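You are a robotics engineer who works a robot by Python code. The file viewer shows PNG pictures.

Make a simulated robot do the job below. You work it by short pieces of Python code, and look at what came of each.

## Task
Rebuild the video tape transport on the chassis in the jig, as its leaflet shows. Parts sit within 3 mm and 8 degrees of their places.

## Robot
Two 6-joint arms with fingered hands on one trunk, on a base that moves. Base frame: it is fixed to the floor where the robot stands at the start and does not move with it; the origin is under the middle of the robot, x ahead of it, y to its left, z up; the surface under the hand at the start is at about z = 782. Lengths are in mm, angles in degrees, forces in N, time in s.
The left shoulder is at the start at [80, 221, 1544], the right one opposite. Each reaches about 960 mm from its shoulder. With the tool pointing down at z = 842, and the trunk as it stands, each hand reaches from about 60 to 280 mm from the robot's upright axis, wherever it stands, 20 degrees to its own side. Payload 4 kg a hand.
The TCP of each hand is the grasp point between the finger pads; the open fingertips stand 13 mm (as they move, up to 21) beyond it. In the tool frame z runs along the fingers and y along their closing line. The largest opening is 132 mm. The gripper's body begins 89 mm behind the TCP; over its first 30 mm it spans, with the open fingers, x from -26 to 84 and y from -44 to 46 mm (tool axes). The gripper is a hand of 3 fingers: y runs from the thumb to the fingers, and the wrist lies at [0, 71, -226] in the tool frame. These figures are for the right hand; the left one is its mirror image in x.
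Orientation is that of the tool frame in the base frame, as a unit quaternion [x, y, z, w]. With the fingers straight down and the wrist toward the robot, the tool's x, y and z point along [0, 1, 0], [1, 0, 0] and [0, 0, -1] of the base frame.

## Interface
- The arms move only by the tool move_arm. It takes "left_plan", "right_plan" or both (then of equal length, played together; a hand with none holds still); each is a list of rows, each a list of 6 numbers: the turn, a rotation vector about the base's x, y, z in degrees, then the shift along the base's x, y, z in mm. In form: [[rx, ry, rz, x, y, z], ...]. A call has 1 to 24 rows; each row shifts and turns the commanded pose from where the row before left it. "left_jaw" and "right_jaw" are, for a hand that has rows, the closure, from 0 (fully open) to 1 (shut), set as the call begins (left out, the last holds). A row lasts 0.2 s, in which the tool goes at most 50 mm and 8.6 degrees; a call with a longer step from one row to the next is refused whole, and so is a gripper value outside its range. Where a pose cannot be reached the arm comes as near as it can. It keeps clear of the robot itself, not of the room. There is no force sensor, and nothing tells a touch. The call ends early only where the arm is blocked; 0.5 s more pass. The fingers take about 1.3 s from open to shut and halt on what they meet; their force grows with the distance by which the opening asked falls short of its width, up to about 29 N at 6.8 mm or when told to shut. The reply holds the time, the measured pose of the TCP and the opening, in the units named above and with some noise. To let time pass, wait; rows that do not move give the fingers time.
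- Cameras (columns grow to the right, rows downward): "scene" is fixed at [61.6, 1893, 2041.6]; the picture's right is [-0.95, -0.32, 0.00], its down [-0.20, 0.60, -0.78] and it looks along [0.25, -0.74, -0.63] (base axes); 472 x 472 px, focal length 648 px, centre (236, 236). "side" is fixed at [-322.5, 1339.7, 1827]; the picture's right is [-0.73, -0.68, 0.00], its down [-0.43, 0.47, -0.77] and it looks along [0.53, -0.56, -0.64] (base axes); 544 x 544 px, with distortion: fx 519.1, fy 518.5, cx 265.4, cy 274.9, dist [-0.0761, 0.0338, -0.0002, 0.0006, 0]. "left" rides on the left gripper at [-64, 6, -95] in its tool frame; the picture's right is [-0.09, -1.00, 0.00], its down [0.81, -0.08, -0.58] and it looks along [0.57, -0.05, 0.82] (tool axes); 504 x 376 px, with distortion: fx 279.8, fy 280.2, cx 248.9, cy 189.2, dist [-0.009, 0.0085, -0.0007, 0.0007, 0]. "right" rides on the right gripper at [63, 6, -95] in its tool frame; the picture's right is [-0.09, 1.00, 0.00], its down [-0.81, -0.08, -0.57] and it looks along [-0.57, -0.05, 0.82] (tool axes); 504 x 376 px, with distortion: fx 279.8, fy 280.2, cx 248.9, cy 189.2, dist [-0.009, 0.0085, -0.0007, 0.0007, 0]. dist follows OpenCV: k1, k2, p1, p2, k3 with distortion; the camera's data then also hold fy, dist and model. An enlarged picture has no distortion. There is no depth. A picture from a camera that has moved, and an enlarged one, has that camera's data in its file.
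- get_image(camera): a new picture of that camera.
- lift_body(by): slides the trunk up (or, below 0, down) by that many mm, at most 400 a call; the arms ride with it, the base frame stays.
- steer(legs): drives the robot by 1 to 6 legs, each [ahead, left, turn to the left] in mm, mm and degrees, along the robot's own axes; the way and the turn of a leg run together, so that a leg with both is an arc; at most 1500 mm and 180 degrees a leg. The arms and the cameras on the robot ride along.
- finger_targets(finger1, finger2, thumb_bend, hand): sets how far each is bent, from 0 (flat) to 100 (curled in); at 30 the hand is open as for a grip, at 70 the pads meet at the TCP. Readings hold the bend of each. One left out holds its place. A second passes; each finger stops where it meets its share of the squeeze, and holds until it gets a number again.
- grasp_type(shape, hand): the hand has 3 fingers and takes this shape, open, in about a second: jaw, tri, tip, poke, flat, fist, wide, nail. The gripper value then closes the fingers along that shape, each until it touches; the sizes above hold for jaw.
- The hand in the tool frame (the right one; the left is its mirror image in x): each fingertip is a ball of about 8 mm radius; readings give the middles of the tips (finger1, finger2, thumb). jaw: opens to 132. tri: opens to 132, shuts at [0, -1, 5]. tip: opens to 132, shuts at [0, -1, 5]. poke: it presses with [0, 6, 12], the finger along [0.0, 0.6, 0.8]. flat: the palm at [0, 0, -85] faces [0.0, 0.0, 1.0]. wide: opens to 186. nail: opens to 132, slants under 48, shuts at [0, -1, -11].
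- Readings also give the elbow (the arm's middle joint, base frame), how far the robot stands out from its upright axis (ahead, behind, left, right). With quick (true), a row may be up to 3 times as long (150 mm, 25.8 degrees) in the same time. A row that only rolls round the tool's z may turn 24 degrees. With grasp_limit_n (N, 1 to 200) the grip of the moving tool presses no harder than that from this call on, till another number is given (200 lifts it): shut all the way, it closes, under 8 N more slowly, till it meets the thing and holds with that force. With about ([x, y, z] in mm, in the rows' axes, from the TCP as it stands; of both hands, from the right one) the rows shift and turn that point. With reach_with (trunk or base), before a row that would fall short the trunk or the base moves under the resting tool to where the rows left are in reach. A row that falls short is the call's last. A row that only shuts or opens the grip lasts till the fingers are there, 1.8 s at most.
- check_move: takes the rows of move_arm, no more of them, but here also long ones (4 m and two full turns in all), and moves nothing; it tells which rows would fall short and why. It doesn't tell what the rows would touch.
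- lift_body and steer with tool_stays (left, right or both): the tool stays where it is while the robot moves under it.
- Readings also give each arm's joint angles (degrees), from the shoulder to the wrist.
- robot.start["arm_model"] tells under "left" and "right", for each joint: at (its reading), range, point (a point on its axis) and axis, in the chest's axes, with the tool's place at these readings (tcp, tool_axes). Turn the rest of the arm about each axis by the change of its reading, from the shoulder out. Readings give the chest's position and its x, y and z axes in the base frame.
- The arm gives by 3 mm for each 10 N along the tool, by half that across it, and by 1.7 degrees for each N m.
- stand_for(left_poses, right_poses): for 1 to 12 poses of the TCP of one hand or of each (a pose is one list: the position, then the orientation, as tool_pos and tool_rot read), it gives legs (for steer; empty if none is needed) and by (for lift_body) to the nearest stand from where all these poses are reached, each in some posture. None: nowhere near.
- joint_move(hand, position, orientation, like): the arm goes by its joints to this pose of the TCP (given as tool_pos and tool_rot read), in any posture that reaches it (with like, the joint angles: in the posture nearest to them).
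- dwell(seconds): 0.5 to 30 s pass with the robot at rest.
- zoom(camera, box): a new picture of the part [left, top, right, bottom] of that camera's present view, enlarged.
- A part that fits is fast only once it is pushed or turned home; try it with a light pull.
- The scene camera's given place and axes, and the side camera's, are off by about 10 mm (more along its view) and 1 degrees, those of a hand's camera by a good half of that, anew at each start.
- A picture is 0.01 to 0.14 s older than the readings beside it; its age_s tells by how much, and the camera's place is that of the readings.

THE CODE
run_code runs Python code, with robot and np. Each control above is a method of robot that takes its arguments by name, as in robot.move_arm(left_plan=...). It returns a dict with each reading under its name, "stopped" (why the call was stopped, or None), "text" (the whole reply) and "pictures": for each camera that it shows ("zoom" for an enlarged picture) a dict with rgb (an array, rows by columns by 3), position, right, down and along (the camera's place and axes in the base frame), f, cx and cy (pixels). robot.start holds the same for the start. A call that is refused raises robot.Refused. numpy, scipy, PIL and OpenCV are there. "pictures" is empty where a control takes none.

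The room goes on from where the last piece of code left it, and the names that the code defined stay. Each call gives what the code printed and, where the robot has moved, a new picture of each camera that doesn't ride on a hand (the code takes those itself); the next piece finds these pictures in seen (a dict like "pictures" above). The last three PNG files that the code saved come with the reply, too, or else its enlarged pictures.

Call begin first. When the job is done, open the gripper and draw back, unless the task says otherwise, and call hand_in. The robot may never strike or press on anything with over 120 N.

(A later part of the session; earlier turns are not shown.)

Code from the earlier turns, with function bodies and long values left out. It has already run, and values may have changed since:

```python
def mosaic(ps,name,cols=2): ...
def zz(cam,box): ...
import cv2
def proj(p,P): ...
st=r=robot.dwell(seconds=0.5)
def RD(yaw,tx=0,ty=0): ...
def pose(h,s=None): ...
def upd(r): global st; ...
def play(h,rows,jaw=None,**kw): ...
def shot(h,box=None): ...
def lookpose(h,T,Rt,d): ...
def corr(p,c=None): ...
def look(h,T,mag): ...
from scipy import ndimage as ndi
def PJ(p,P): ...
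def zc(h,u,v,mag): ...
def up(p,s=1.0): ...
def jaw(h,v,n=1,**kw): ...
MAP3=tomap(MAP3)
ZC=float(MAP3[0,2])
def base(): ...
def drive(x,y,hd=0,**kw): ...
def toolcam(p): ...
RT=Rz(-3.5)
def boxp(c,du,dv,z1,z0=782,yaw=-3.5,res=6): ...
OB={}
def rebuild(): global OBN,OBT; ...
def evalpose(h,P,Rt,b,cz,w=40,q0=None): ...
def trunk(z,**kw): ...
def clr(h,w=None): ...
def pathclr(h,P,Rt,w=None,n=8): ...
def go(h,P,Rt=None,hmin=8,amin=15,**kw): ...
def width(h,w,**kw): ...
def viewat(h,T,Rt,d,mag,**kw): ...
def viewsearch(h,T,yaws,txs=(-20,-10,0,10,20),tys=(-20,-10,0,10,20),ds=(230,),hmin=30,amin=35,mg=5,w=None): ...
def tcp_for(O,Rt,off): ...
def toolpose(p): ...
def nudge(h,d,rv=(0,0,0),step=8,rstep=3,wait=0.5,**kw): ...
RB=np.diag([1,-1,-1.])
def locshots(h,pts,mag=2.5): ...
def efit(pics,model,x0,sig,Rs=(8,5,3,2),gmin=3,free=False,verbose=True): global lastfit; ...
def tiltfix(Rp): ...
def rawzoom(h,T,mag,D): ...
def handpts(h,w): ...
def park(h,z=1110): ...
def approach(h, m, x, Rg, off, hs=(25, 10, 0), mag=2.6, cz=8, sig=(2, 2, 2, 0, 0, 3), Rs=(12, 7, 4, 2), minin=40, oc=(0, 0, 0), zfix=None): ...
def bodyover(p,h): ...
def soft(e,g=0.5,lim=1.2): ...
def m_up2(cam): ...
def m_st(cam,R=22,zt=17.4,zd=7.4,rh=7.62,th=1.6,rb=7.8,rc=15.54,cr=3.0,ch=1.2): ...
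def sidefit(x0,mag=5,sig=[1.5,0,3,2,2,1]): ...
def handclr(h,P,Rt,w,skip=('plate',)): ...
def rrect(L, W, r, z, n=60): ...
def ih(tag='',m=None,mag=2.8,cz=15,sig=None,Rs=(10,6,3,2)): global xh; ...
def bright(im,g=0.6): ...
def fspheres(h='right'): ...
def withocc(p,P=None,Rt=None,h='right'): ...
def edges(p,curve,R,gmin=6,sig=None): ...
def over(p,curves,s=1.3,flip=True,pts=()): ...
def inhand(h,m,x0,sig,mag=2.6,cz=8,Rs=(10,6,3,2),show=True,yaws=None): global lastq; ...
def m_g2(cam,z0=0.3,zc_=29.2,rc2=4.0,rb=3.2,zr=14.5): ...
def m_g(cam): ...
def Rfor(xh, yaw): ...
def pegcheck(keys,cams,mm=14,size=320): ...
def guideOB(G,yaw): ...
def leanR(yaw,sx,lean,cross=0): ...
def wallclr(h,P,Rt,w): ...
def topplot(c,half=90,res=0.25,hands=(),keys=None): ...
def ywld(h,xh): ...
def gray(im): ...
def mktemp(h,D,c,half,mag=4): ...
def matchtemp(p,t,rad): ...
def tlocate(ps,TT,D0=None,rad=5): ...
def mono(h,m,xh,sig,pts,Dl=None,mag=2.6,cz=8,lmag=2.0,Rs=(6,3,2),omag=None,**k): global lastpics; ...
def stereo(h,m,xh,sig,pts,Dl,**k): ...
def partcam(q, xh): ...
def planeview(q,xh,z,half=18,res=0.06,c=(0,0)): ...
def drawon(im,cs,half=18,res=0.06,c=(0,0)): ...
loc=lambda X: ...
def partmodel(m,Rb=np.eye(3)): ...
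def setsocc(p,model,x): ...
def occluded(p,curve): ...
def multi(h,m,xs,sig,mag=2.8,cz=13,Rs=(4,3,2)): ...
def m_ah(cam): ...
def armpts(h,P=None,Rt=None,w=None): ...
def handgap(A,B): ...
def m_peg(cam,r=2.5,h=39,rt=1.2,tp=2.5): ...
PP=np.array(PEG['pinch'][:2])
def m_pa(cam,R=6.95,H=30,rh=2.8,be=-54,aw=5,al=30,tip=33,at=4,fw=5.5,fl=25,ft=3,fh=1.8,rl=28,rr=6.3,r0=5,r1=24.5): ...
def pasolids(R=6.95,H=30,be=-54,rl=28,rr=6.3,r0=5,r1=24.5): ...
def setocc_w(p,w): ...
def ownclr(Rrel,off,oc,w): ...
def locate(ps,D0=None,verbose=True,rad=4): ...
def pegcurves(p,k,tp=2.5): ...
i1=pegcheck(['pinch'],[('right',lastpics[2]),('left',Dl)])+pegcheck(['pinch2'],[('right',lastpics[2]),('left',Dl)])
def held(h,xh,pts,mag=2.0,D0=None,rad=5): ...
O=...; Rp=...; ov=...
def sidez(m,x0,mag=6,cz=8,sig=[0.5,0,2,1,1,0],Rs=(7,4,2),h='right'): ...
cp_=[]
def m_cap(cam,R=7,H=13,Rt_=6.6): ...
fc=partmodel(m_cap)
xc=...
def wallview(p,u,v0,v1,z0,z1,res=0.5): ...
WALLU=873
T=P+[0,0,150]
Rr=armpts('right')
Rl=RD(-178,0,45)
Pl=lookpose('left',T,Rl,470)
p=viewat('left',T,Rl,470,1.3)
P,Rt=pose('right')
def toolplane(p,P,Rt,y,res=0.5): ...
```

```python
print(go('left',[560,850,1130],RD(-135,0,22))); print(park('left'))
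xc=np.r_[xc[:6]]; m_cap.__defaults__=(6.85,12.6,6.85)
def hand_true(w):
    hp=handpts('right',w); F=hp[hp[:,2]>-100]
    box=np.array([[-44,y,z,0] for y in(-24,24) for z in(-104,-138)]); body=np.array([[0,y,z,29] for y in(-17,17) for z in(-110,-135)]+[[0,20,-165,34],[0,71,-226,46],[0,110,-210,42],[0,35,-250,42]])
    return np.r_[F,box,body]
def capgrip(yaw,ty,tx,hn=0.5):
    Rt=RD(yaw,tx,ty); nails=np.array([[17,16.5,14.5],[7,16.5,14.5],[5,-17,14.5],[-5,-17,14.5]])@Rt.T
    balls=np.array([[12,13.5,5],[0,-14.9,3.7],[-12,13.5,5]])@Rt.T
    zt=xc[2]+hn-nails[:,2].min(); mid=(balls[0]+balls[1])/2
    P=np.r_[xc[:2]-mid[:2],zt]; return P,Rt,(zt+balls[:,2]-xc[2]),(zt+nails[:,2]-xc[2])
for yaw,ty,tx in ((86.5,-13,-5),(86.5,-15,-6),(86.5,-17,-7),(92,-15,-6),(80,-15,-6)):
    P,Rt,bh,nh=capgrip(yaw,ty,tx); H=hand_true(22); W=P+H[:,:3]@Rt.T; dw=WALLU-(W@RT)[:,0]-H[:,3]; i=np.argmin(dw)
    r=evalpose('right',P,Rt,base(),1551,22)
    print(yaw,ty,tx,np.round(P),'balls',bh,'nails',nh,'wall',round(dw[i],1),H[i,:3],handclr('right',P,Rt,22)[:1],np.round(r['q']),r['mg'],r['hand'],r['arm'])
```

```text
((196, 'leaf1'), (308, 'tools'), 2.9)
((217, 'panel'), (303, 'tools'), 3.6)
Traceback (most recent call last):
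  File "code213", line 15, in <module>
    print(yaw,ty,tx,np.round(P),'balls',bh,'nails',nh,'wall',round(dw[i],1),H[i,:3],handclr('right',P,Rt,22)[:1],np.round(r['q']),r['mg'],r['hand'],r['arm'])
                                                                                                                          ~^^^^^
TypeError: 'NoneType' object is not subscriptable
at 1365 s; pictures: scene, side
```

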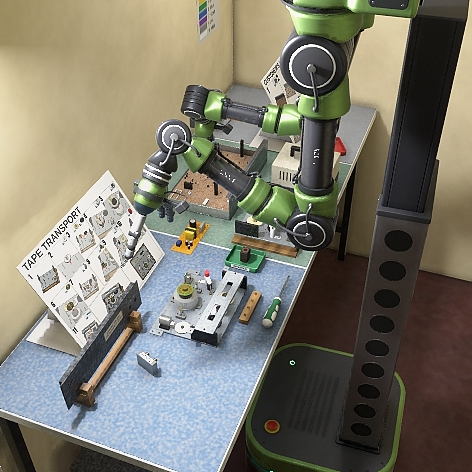

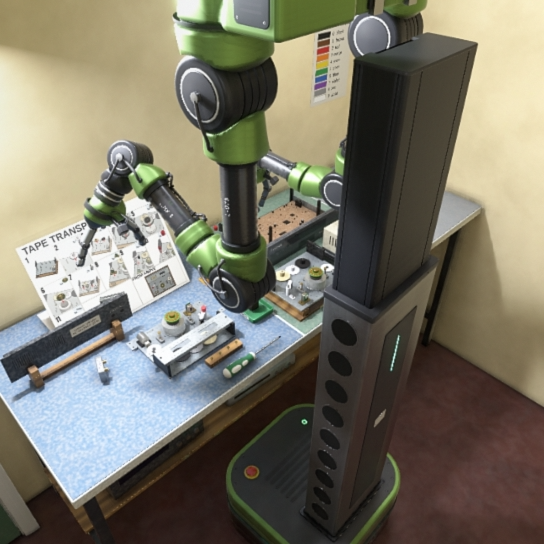

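```python
for yaw,ty,tx in ((86.5,-13,-5),(86.5,-15,-6),(86.5,-17,-7),(92,-15,-6),(80,-15,-6)):
    P,Rt,bh,nh=capgrip(yaw,ty,tx); H=hand_true(22); W=P+H[:,:3]@Rt.T; dw=WALLU-(W@RT)[:,0]-H[:,3]; i=np.argmin(dw)
    print(yaw,ty,tx,np.round(P),'balls',bh,'nails',nh,'wall',round(dw[i],1),H[i,:3],handclr('right',P,Rt,22)[:1])
    for cz in (1500,1470,1440):
        print('    ',cz,[None if r is None else (np.round(r['q']).tolist(),r['mg'],r['arm']) for r in [evalpose('right',P+d,Rt,base(),cz,22) for d in ([0,0,0],[-30,0,110])]])
P,Rt=pose('left'); r=evalpose('left',P-[0,0,85],Rt,base(),1466,132); print(r['hand'],r['arm'])
P,Rt=pose('right'); r=evalpose('right',P-[0,0,20],Rt,base(),1466,132); print(r['hand'],r['arm'],r['mg'])
```

```text
86.5 -13 -5 [867. 341. 799.] balls [10.81 12.29 16.19] nails [0.73 2.97 0.5  2.74] wall 7.2 [-12.   19.    5.5] [(20.3, 'case')]
     1500 [None, ([-4.0, 25.0, 64.0, -37.0, -83.0, -75.0], 31.6, (59, 'wall'))]
     1470 [([-4.0, 44.0, 15.0, -43.0, -60.0, -56.0], 12.9, (30, 'wall')), ([-4.0, 25.0, 69.0, -36.0, -88.0, -78.0], 27.3, (59, 'wall'))]
     1440 [([-4.0, 35.0, 38.0, -39.0, -71.0, -66.0], 36.0, (29, 'wall')), ([-4.0, 25.0, 74.0, -36.0, -92.0, -81.0], 23.3, (59, 'wall'))]
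86.5 -15 -6 [867. 341. 800.] balls [11.01 12.38 17.19] nails [0.91 3.49 0.5  3.07] wall 7.3 [-12.   19.    5.5] [(20.0, 'case')]
     1500 [None, ([-3.0, 24.0, 66.0, -36.0, -82.0, -75.0], 32.7, (67, 'wall'))]
     1470 [([-3.0, 38.0, 27.0, -41.0, -63.0, -59.0], 25.2, (37, 'wall')), ([-3.0, 23.0, 72.0, -36.0, -86.0, -78.0], 28.5, (67, 'wall'))]
     1440 [([-3.0, 33.0, 42.0, -38.0, -71.0, -66.0], 40.2, (37, 'wall')), ([-3.0, 23.0, 76.0, -36.0, -91.0, -81.0], 24.5, (67, 'wall'))]
86.5 -17 -7 [866. 341. 800.] balls [11.2  12.46 18.17] nails [1.1 4.  0.5 3.4] wall 7.5 [-12.   19.    5.5] [(19.4, 'case')]
     1500 [None, ([-3.0, 22.0, 68.0, -35.0, -81.0, -74.0], 34.0, (75, 'wall'))]
     1470 [([-3.0, 35.0, 33.0, -40.0, -63.0, -60.0], 30.9, (45, 'wall')), ([-3.0, 22.0, 74.0, -35.0, -85.0, -77.0], 29.8, (75, 'wall'))]
     1440 [([-3.0, 31.0, 46.0, -37.0, -70.0, -66.0], 43.5, (45, 'wall')), ([-3.0, 22.0, 78.0, -35.0, -89.0, -80.0], 25.7, (75, 'wall'))]
92 -15 -6 [867. 341. 800.] balls [11.01 12.38 17.19] nails [0.91 3.49 0.5  3.07] wall 9.2 [-12.   19.    5.5] [(18.6, 'case')]
     1500 [None, ([-3.0, 23.0, 67.0, -35.0, -79.0, -80.0], 35.8, (72, 'wall'))]
     1470 [([-3.0, 36.0, 31.0, -40.0, -61.0, -65.0], 29.2, (42, 'wall')), ([-3.0, 22.0, 73.0, -35.0, -83.0, -83.0], 31.6, (72, 'wall'))]
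     1440 [([-3.0, 32.0, 44.0, -38.0, -68.0, -71.0], 42.4, (42, 'wall')), ([-3.0, 23.0, 78.0, -34.0, -87.0, -86.0], 27.5, (72, 'wall'))]
80 -15 -6 [867. 340. 800.] balls [11.01 12.38 17.19] nails [0.91 3.49 0.5  3.07] wall 5.3 [-12.   19.    5.5] [(16.4, 'case')]
     1500 [None, ([-4.0, 25.0, 64.0, -36.0, -86.0, -69.0], 29.1, (61, 'wall'))]
     1470 [([-4.0, 42.0, 19.0, -41.0, -64.0, -51.0], 16.9, (32, 'wall')), ([-4.0, 24.0, 70.0, -36.0, -90.0, -72.0], 24.9, (61, 'wall'))]
     1440 [([-4.0, 35.0, 39.0, -38.0, -74.0, -59.0], 36.7, (32, 'wall')), ([-4.0, 24.0, 75.0, -36.0, -94.0, -75.0], 20.9, (61, 'wall'))]
(133, 'panel') (222, 'tools')
(79, 'case') (153, 'stator') 9.2
at 1365 s; pictures: none, as the robot has not moved
```

```python
OB['case']=np.concatenate([OB['case'],boxp([806,366.5],11,11,845,782,-3.5,3)]); rebuild()
Pc,Rg,bh,nh=capgrip(94,-15,-6); width('right',22)
print(go('right',[720,330,1030],Rg))
trunk(1455); print(clr('right'),clr('left'),pose('right')[0])
def trueclr(P=None,Rt=None,w=22):
    if P is None: P,Rt=pose('right')
    H=hand_true(w); W=P+H[:,:3]@Rt.T; return round(float(np.min(WALLU-(W@RT)[:,0]-H[:,3])),1)
print(go('right',Pc+[-45,0,105],Rg,step=20))
P1=Pc+[-8,0,45]; print(trueclr(P1,Rg),pathclr('right',P1,Rg))
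go('right',P1,Rg,hmin=5,step=10); upd(robot.dwell(seconds=0.5))
p=corr(look('right',xc[:3]+[0,0,7],3.5)); withocc(p,*toolpose(p))
xc,_=efit([p],fc,xc,[3,3,1,0,0,0],Rs=(25,14,6,3),gmin=3)
mosaic([over(p,fc(xc,p)),up(shot('right'),1.3),up(zz('scene',[125,130,225,230]),1.0)[::-1,::-1]],'a.png')
```

```text
((90, 'case'), (189, 'wall'), 17.8)
chest [179.7, 583.9, 1455.1]
((77, 'case'), (143, 'stator')) ((122, 'panel'), (213, 'tools')) [718.  330.9 934.3]
((40, 'case'), (88, 'wall'), 22.9)
16.8 ((17, 'case'), (51, 'wall'), 31.6)
fit [860.86 340.98 782.89   0.     0.     0.  ] inl 41 / 56 med 0.14 sd [0.16 0.03 0.24]
at 1373 s; pictures: scene, side, a.png
```

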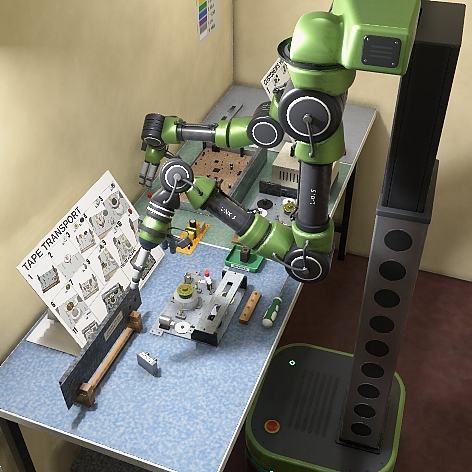

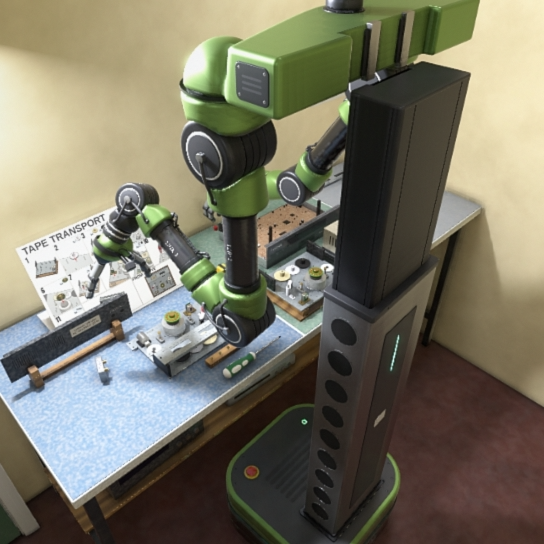

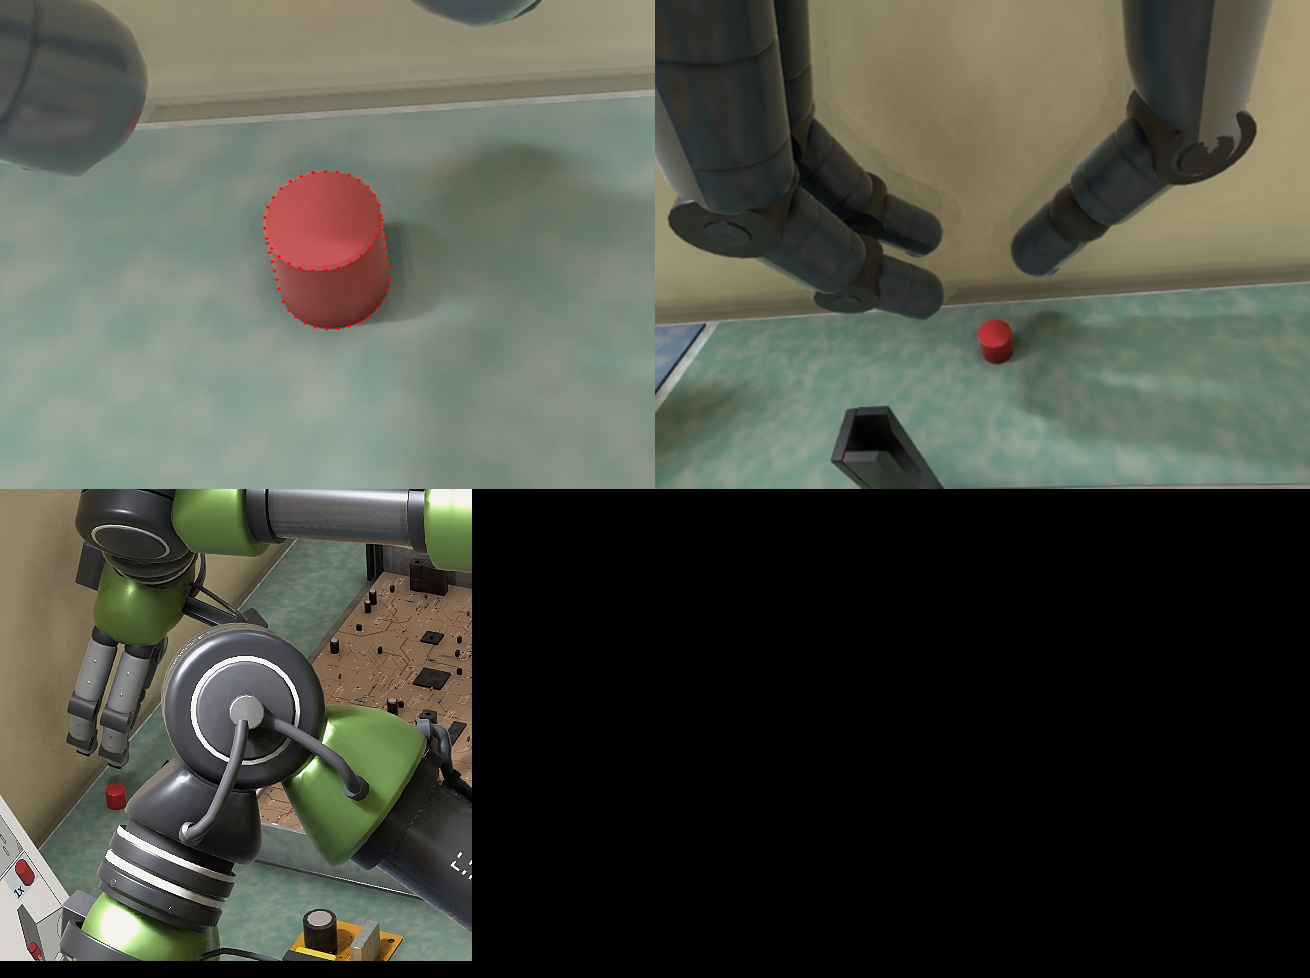

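```python
m_cap.__defaults__=(6.9,12.7,6.9)
off=np.array([6,-0.7,4.35]); oc=np.array([0,0,11.7])
xc,xh,ovs=approach('right',m_cap,xc,Rg,off,hs=(22,10,3,0.5),mag=3.2,cz=7,oc=oc,sig=(2,2,2,0,0,0),minin=18)
print(xh,st['right_fingertips'],trueclr(),pose('right')[0],Pc)
mosaic(ovs[2:]+[up(zz('scene',[125,160,175,210]),1.0)[::-1,::-1]],'a.png')
```

```text
fit [861.51 341.02 781.85   0.     0.     0.  ] inl 36 / 56 med 0.15 sd [0.2  0.03 0.3 ]
   move [  8.76  -0.43 -23.65] [0.2  0.01 0.21]
fit [860.99 341.39 783.21   0.     0.     0.  ] inl 33 / 56 med 0.19 sd [0.17 0.03 0.24]
   move [ -1.45  -0.43 -12.3 ] [0.08 0.01 0.14]
fit [861.09 340.97 782.6    0.     0.     0.  ] inl 34 / 56 med 0.23 sd [0.19 0.04 0.21]
   move [-0.05  1.06 -7.25] [-0.32  0.05 -0.23]
fit [860.84 340.74 781.9    0.     0.     0.  ] inl 39 / 56 med 0.18 sd [0.16 0.03 0.17]
   move [ 0.27 -0.27 -2.68] [0.07 0.05 0.02]
fit [861.14 341.24 782.56   0.     0.     0.  ] inl 43 / 56 med 0.21 sd [0.15 0.03 0.16]
in tool [ 5.97 -0.79  4.7 ]
[  8.98  -2.    15.94   6.   -14.94 176.89] [[12.2, 18.3, 5.2], [-11.5, 17.8, 4.8], [-0.1, -20.0, 3.8]] 9.5 [866.2 341.4 800.1] [866.58 341.57 799.53]
at 1379 s; pictures: scene, side, a.png
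```

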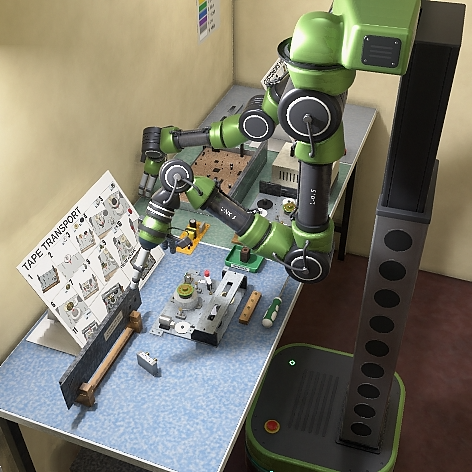

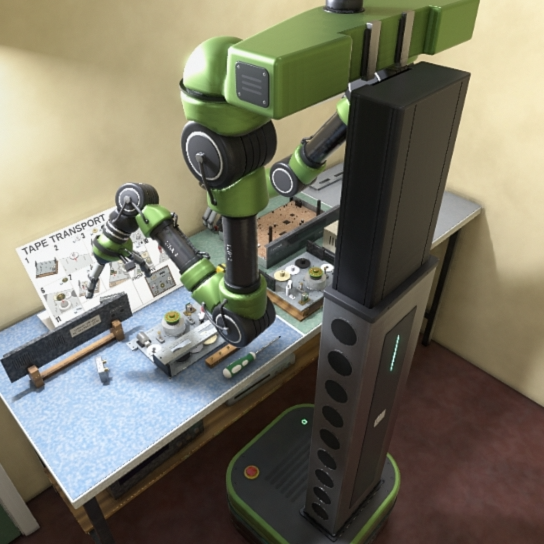

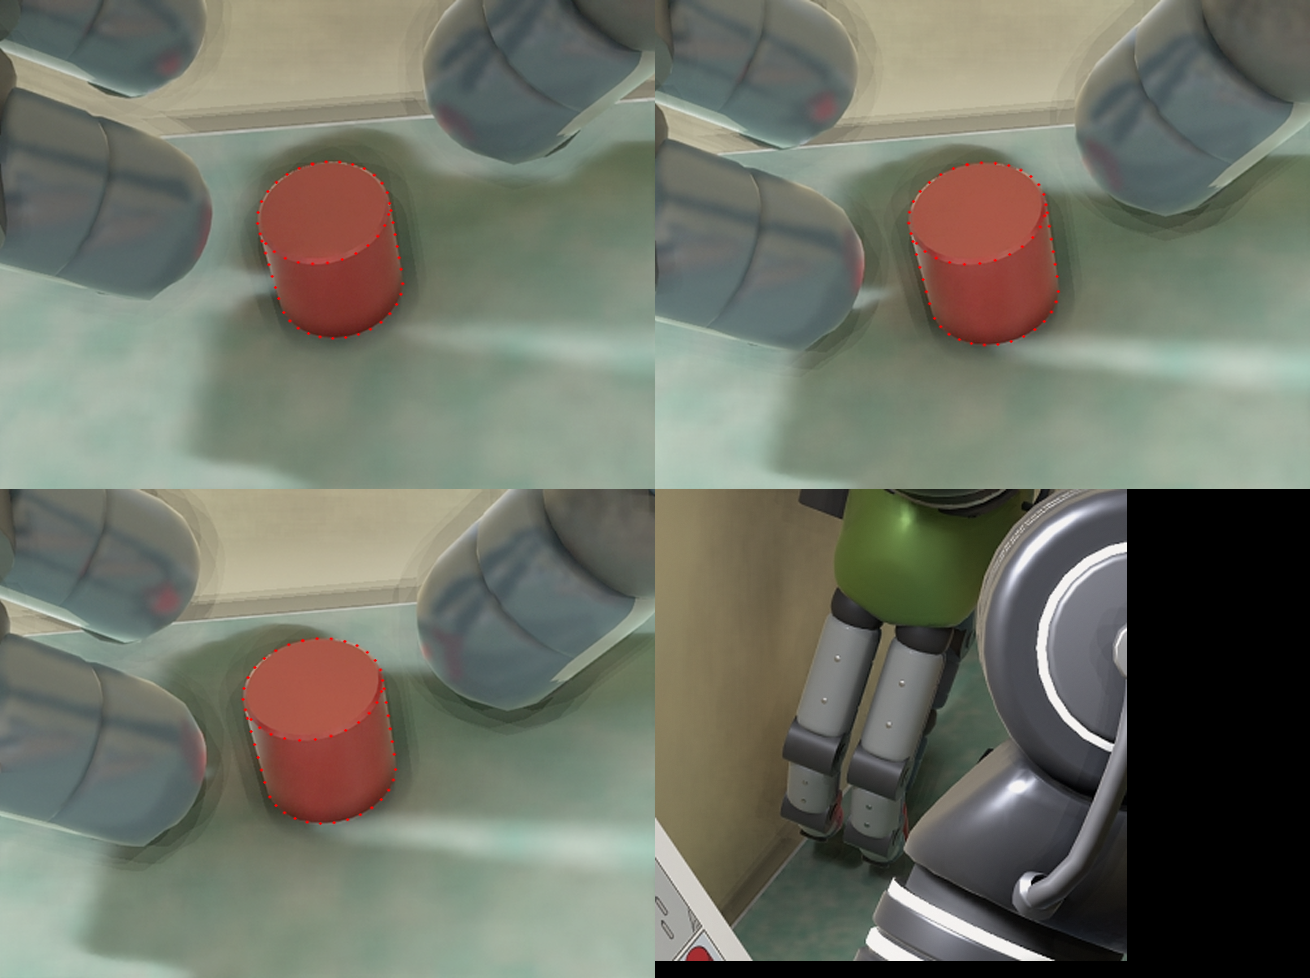

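```python
MM=m_cap; SG=[1,1,1,0.3,0.3,0]; IK=dict(mag=3.4,cz=7,Rs=(8,4,2))
width('right',16,grasp_limit_n=9); upd(robot.dwell(seconds=0.5)); ih('16',**IK)
nudge('right',[0,0,-1.3],step=1); o0=ih('down',**IK)
O_,Rp_=partmodel(None,RB).PR(xh); T_=np.array(st['right_fingertips']); print('balls in cap frame',(T_-O_)@Rp_)
width('right',9,grasp_limit_n=9); jaw('right',1-9/132,n=3); upd(robot.dwell(seconds=0.7)); SG=[1,1,1,2,2,0]; o1=ih('closed',**IK)
nudge('right',[-0.5,0,5],step=1.5); o2=ih('lift',**IK); upd(robot.dwell(seconds=10)); o3=ih('t10',**IK)
O_,Rp_=partmodel(None,RB).PR(xh); T_=np.array(st['right_fingertips']); print('balls in cap frame',(T_-O_)@Rp_)
mosaic([o0,o1,o2,o3],'a.png')
```

```text
16 [  8.94  -1.8   15.85   5.98 -14.72 176.89] 43 [866.2 341.4 800. ] [[12.5, 15.2, 4.9], [-11.2, 15.9, 5.8], [-0.4, -16.7, 4.4]] 15.8
down [  9.6   -1.72  14.67   6.06 -14.59 176.89] 39 [866.3 341.9 799.9] [[12.5, 15.2, 4.9], [-11.2, 15.9, 5.8], [-0.4, -16.7, 4.4]] 15.9
balls in cap frame [[ -6.34  15.53  10.44]
 [ 16.76  17.26  15.61]
 [  8.16 -15.68  10.83]]
closed [  9.8   -1.89  14.61   7.6  -13.95 176.89] 35 [866.4 341.9 800.1] [[12.5, 12.7, 4.6], [-12.3, 8.7, 4.1], [0.4, -11.8, 3.6]] 8.9
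lift [  9.18  -1.93  15.67   9.54 -11.89 176.89] 34 [866.  341.8 804.3] [[12.5, 12.7, 4.6], [-11.4, 9.0, 5.2], [0.5, -11.7, 3.9]] 7.4
t10 [  9.41  -2.16  16.25   7.42 -12.91 176.89] 26 [866.  341.8 804.3] [[12.5, 12.7, 4.6], [-12.3, 10.9, 5.6], [-0.5, -12.7, 4.1]] 7.2
balls in cap frame [[ -6.54  12.96  12.48]
 [ 17.96  12.27  16.8 ]
 [  7.75 -11.75  12.6 ]]
at 1397 s; pictures: scene, side, a.png
```

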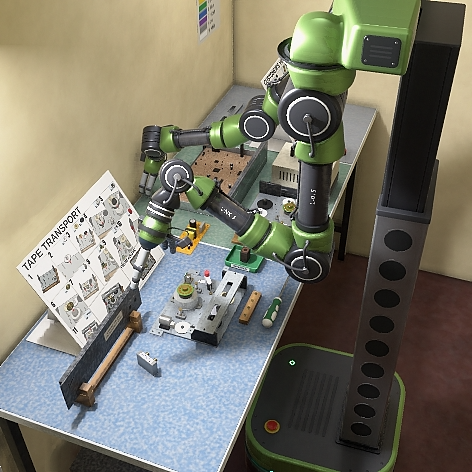

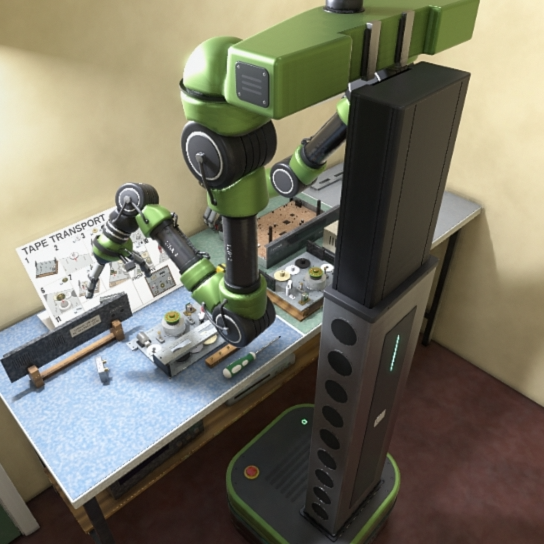

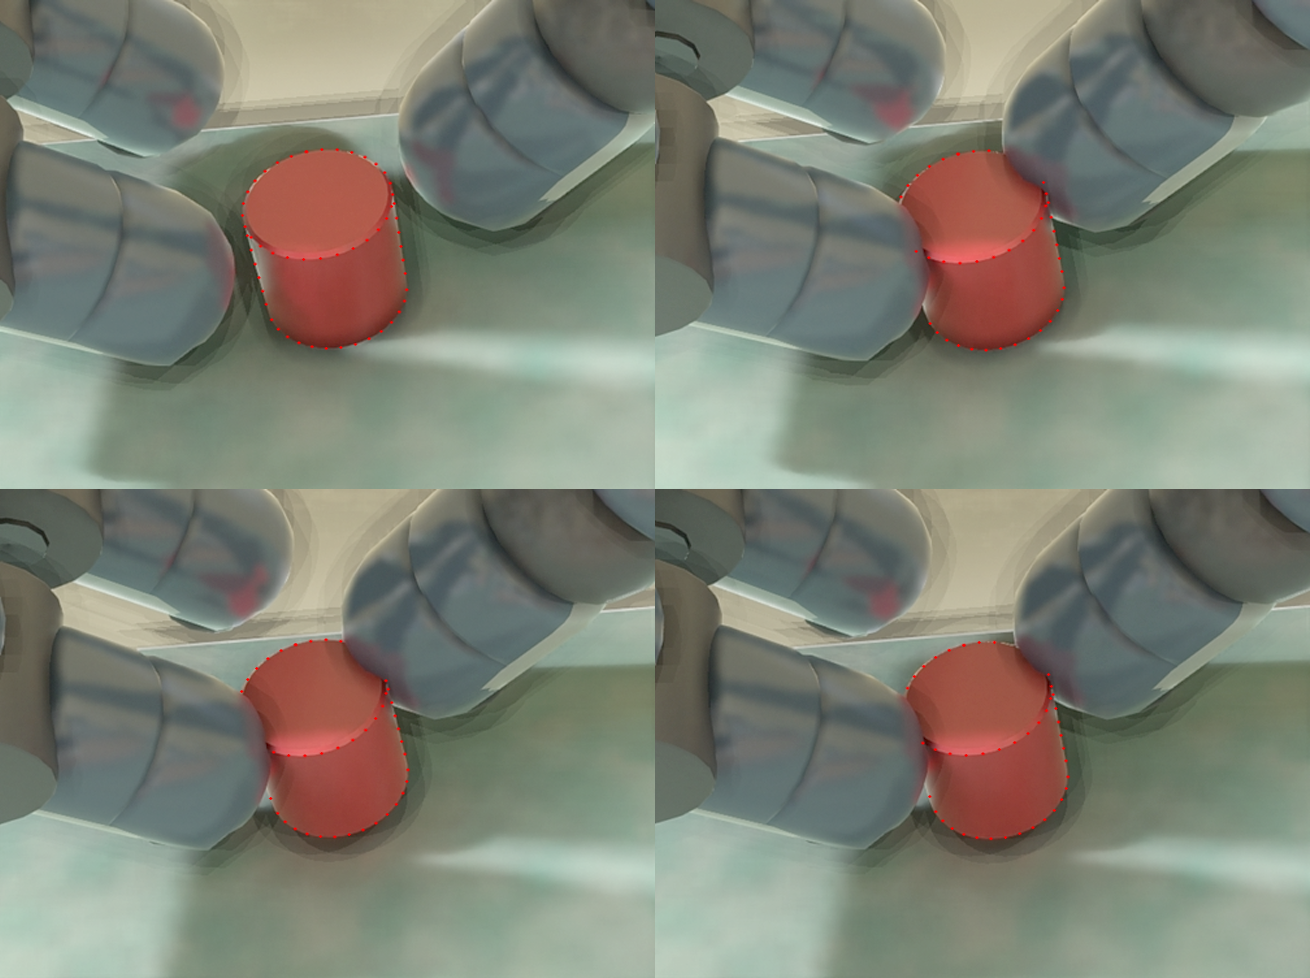

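```python
u0,v0=proj(toolcam(shot('right')),[8,-1.5,9.5])
def capblob():
    p=zc('right',u0,v0,4); im=np.asarray(p['rgb']).astype(np.float32); m=(im[...,0]>1.55*im[...,1])&(im[...,0]>50)
    lab,n=ndi.label(ndi.binary_opening(m,iterations=3)); k=np.argmax(np.bincount(lab.ravel())[1:])+1; yy,xx=np.nonzero(lab==k); s=p['f']/118
    top=yy<np.percentile(yy,1); bot=yy>np.percentile(yy,99)
    print('blob mm: centre %.2f %.2f  lower end %.2f %.2f upper end %.2f %.2f'%(xx.mean()/s,yy.mean()/s,xx[top].mean()/s,yy[top].mean()/s,xx[bot].mean()/s,yy[bot].mean()/s),len(xx),st['right_fingertips'],st['right_gripper_width']); return up(p,1.3)
a=capblob()
for i in range(5):
    upd(robot.dwell(seconds=12)); b_=capblob()
mosaic([a,b_],'a.png')
```

```text
blob mm: centre 26.70 19.62  lower end 26.59 10.40 upper end 26.91 28.73 19658 [[12.5, 12.7, 4.6], [-12.3, 10.9, 5.6], [-0.5, -12.7, 4.1]] 7.2
blob mm: centre 26.71 19.61  lower end 26.57 10.40 upper end 26.93 28.67 19675 [[12.5, 12.7, 4.6], [-12.3, 10.9, 5.6], [-0.5, -12.7, 4.1]] 7.2
blob mm: centre 26.69 19.63  lower end 26.57 10.39 upper end 26.87 28.73 19726 [[12.5, 12.7, 4.6], [-12.3, 10.9, 5.6], [-0.5, -12.7, 4.1]] 7.2
blob mm: centre 26.71 19.61  lower end 26.55 10.42 upper end 26.94 28.67 19560 [[12.5, 12.7, 4.6], [-12.3, 10.9, 5.6], [-0.5, -12.7, 4.1]] 7.2
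blob mm: centre 26.70 19.62  lower end 26.57 10.39 upper end 26.89 28.73 19685 [[12.5, 12.7, 4.6], [-12.3, 10.9, 5.6], [-0.5, -12.7, 4.1]] 7.2
blob mm: centre 26.71 19.61  lower end 26.58 10.40 upper end 26.91 28.67 19643 [[12.5, 12.7, 4.6], [-12.3, 10.9, 5.6], [-0.5, -12.7, 4.1]] 7.2
at 1457 s; pictures: scene, side, a.png
```

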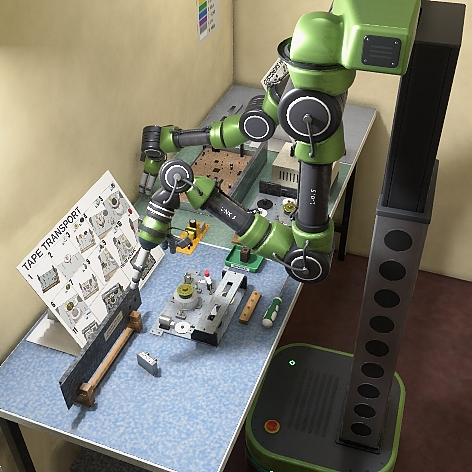

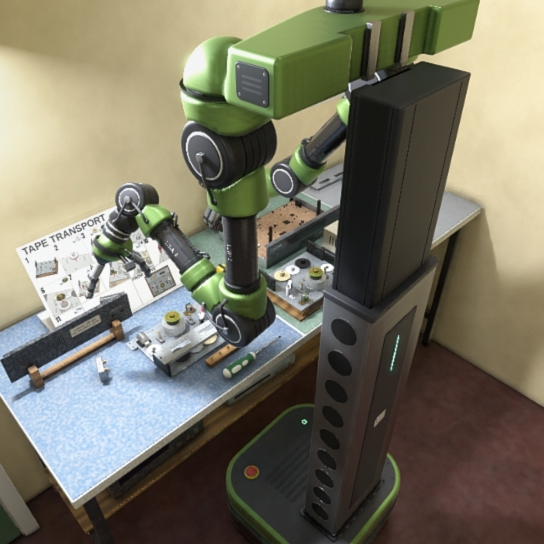

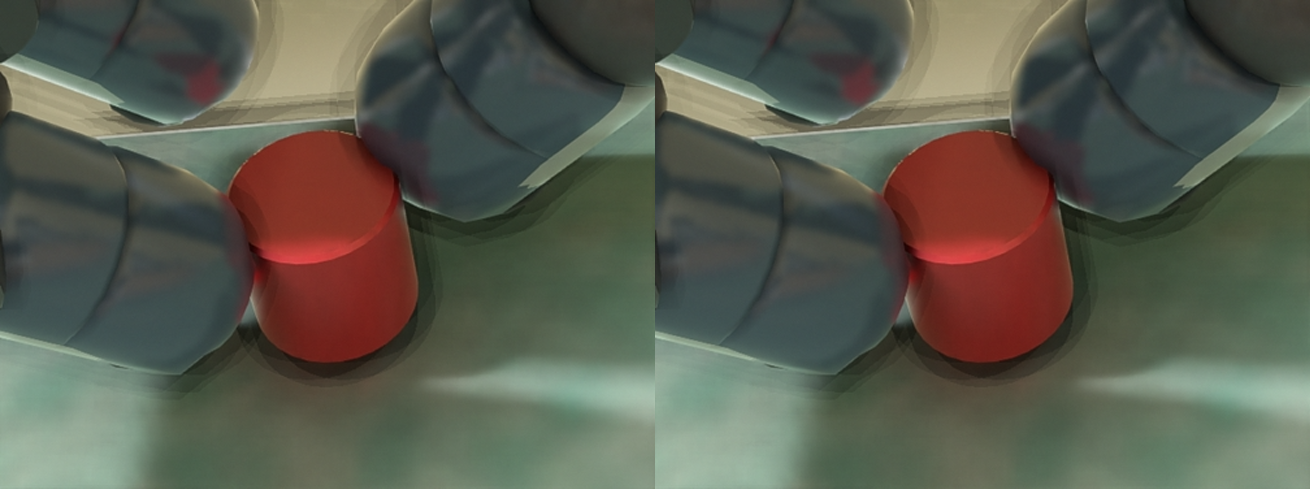

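```python
play('right',[[0,0,0,-3,0,3],[0,0,0,0,8,0],[0,0,0,0,-8,0],[0,0,0,0,0,8],[0,0,0,0,0,-8],[0,0,0,0,0,0]]); upd(robot.dwell(seconds=1)); capblob()
nudge('right',[-3,0,20],step=5,wait=0); P,Rt=pose('right')
for Q in ([855,400,850],[800,430,880],[700,420,930],[600,440,960]):
    c=pathclr('right',Q,Rt); print(c,trueclr(np.array(Q),Rt,9)); go('right',Q,Rt,step=15,hmin=3)
capblob()
trunk(1548); drive(-35,545); trunk(1570); a=capblob(); print(pose('right')[0],clr('right'),clr('left'))
xh=np.array([9.3,-2.0,15.8,8,-12.8,176.89]); o1=ih('',**IK)
mosaic([a,o1],'a.png')
```

```text
blob mm: centre 26.61 19.65  lower end 26.58 10.42 upper end 26.97 28.66 19189 [[12.5, 12.7, 4.6], [-12.3, 10.9, 5.6], [-0.5, -12.7, 4.1]] 7.2
((17, 'wall'), (51, 'wall'), 37.5) 24.2
((22, 'case'), (68, 'wall'), 26.9) 81.0
((42, 'case'), (127, 'wall'), 15.3) 180.2
((84, 'case'), (143, 'stator'), 6.1) 281.2
blob mm: centre 26.35 19.77  lower end 26.58 10.62 upper end 26.77 28.74 18342 [[12.5, 12.7, 4.6], [-12.3, 10.9, 5.6], [-0.5, -12.7, 4.1]] 7.2
chest [180.7, 584.0, 1548.0]
base [-29.7 542.7   0.4] [-31.3, 540.8, 1547.9]
chest [-30.5, 542.7, 1567.7]
blob mm: centre 26.50 19.90  lower end 26.56 10.62 upper end 26.83 28.73 18903 [[12.5, 12.7, 4.6], [-12.3, 10.9, 5.6], [-0.5, -12.7, 4.1]] 7.2
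[ 393.6  400.3 1073.8] ((182, 'stator'), (330, 'stab')) ((290, 'ref'), (404, 'tools'))
 [  9.15  -2.18  16.79   9.02 -13.88 176.89] 26 [ 393.6  400.3 1073.8] [[12.5, 12.7, 4.6], [-12.3, 10.9, 5.6], [-0.5, -12.7, 4.1]] 7.2
at 1474 s; pictures: scene, side, a.png
```

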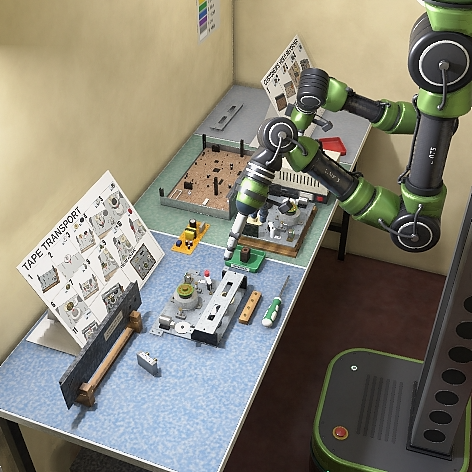

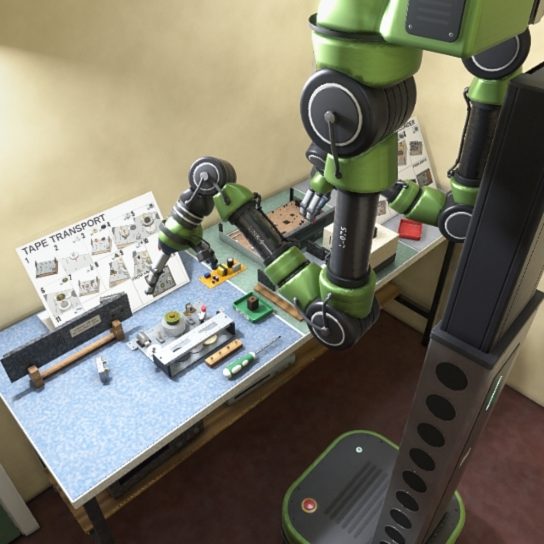

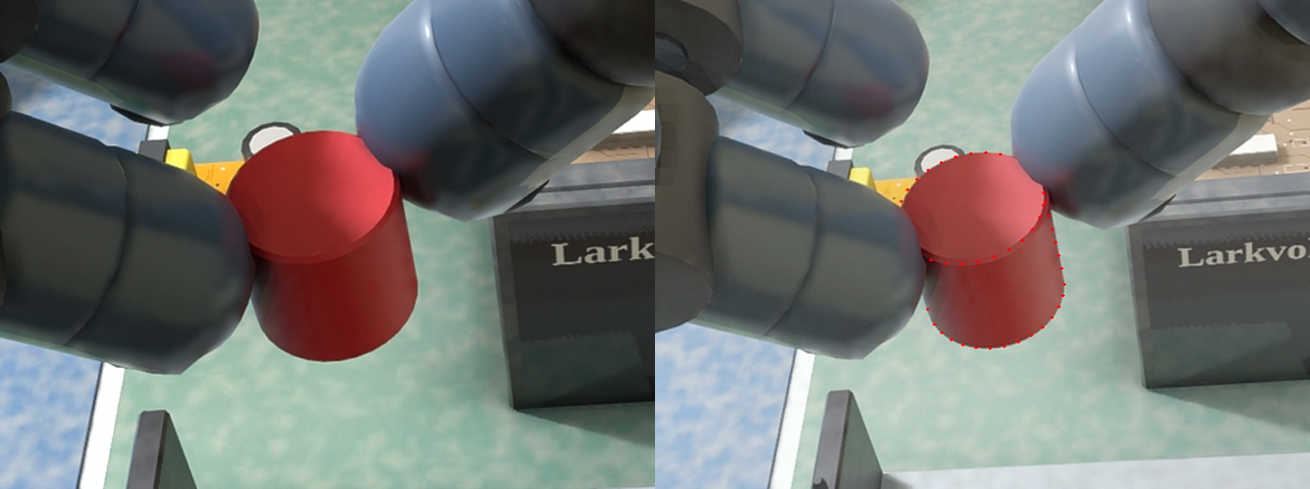

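```python
xh=np.array([9.3,-2.1,16.2,8.3,-13.3,176.89]); RgC=Rfor(xh,57)
print(go('right',tcp_for(np.r_[PP,ZC+160],RgC,xh[:3]),RgC,step=20,rstep=5))
print(go('right',tcp_for(np.r_[PP,ZC+68],RgC,xh[:3]),RgC,step=15))
for z in (30,40): print(z,handclr('right',tcp_for(np.r_[PP,ZC+z],RgC,xh[:3]),RgC,9,('plate','p_pinch')),handclr('right',tcp_for(np.r_[PP,ZC+z],RgC,xh[:3]),RgC,20,('plate','p_pinch')))
Rr=armpts('right'); T=np.r_[PP,ZC+40]
for r in viewsearch('left',T,(-178,-170,-160),txs=(0,),tys=(28,36),ds=(320,),hmin=50,amin=60,mg=3): 
    P=lookpose('left',T,RD(*r[:3]),r[3]); print(r,np.round(P),handgap(armpts('left',P,RD(*r[:3])),Rr))
print(handgap(armpts('left',np.array([360,720,1060]),RD(-140,0,22)),Rr))
```

```text
((121, 'jig'), (299, 'stator'), 11.3)
((34, 'p_pinch'), (211, 'stator'), 40.0)
30 [(4.2, 'pinchA'), (18.5, 'jig')] [(5.1, 'pinchA'), (16.9, 'jig')]
40 [(13.4, 'pinchA'), (20.7, 'jig')] [(13.6, 'pinchA'), (18.0, 'jig')]
(-170, 0, 28, 320, -77, 63, (100, 'ref'), (290, 'tools'), 13.5) [372. 640. 949.] 140
(-160, 0, 28, 320, -67, 63, (102, 'ref'), (299, 'tools'), 35.2) [342. 630. 949.] 139
(-160, 0, 36, 320, -67, 71, (77, 'ref'), (262, 'tools'), 22.8) [338. 640. 922.] 151
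176
at 1479 s; pictures: scene, side
```

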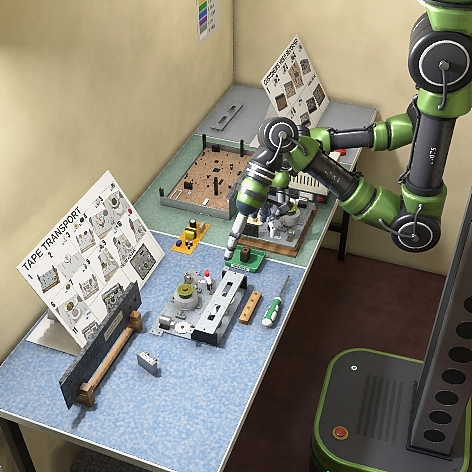

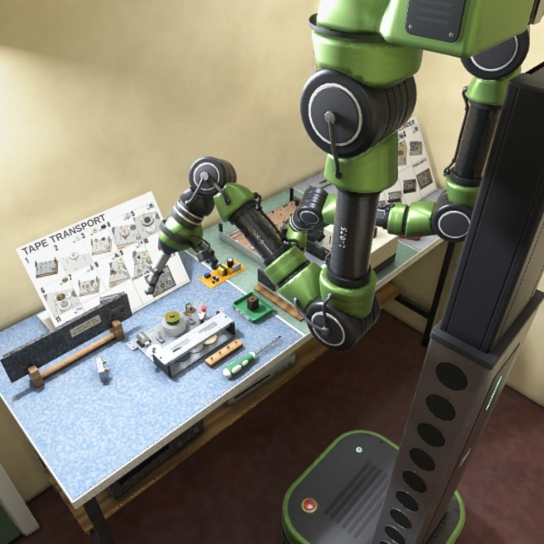

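```python
print(go('left',[360,720,1060],RD(-140,0,22)))
Rl=RD(-165,0,37); print(go('left',lookpose('left',T,Rl,320),Rl)); upd(robot.dwell(seconds=0.5))
fl,pl_=locshots('left',[[370,425,ZC],[425,450,ZC],[440,330,ZC]],4); Dl,n=locate(pl_,rad=6)
PTS=[[365,420,ZC],[440,440,ZC]]
KW=dict(mag=3.4,cz=7,omag=6,lmag=2.3,Rs=(6,3,2)); SG=[1,1,1,2,2,0]
O,Rp,xh,ov,pb=stereo('right',m_cap,xh,SG,PTS,Dl,**KW)
print(O-np.r_[PP,ZC],tiltfix(Rp),xh)
i1=pegcheck(['pinch'],[('right',lastpics[2]),('left',Dl)])
mosaic(ov+[np.hstack(i1),over(rawzoom('right',[410,440,ZC],1.3,lastpics[2]),[],pts=MAP3)],'a.png')
```

```text
((212, 'ref'), (408, 'tools'), 12.6)
((71, 'ref'), (249, 'tools'), 1.0)
locate n 8 [0, 7, 13, 16, 17, 19, 24, 25] D [-0.08  0.1  -0.16  0.43 -1.72  0.23] rms 0.69 sd [0.24 0.36 0.31]
locate n 2 [29, 33] D [-0.02  0.04 -0.48 -2.31 -0.31  2.47] rms 0.98 sd [0.5  0.47 1.01]
locate n 2 [21, 34] D [-0.02  0.09 -0.23 -1.33 -0.96  0.01] rms 0.28 sd [0.23 0.34 0.37]
locate n 2 [29, 33] D [-0.02  0.04 -0.46 -2.3  -0.35  2.42] rms 0.96 sd [0.5  0.47 1.  ]
Traceback (most recent call last):
  File "code221", line 6, in <module>
    O,Rp,xh,ov,pb=stereo('right',m_cap,xh,SG,PTS,Dl,**KW)
                  ~~~~~~^^^^^^^^^^^^^^^^^^^^^^^^^^^^^^^^^
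  File "code168", line 10, in stereo
    def stereo(h,m,xh,sig,pts,Dl,**k): return mono(h,m,xh,sig,pts,**k) if Dl is None else stereo2(h,m,xh,sig,pts,Dl,**k)
                                                                                          ~~~~~~~^^^^^^^^^^^^^^^^^^^^^^^
  File "code146", line 2, in stereo
    fmw=partmodel(m); O,Rp,D=held(h,xh,pts,lmag,D0); c=O+Rp@[0,0,cz]
                             ~~~~^^^^^^^^^^^^^^^^^^
  File "code201", line 5, in held
    else: raise Exception('weak localisation')
          ^^^^^^^^^^^^^^^^^^^^^^^^^^^^^^^^^^^^
Exception: weak localisation
at 1483 s; pictures: scene, side, 3340_zoom.png, 3342_zoom.png, 3343_zoom.png
```

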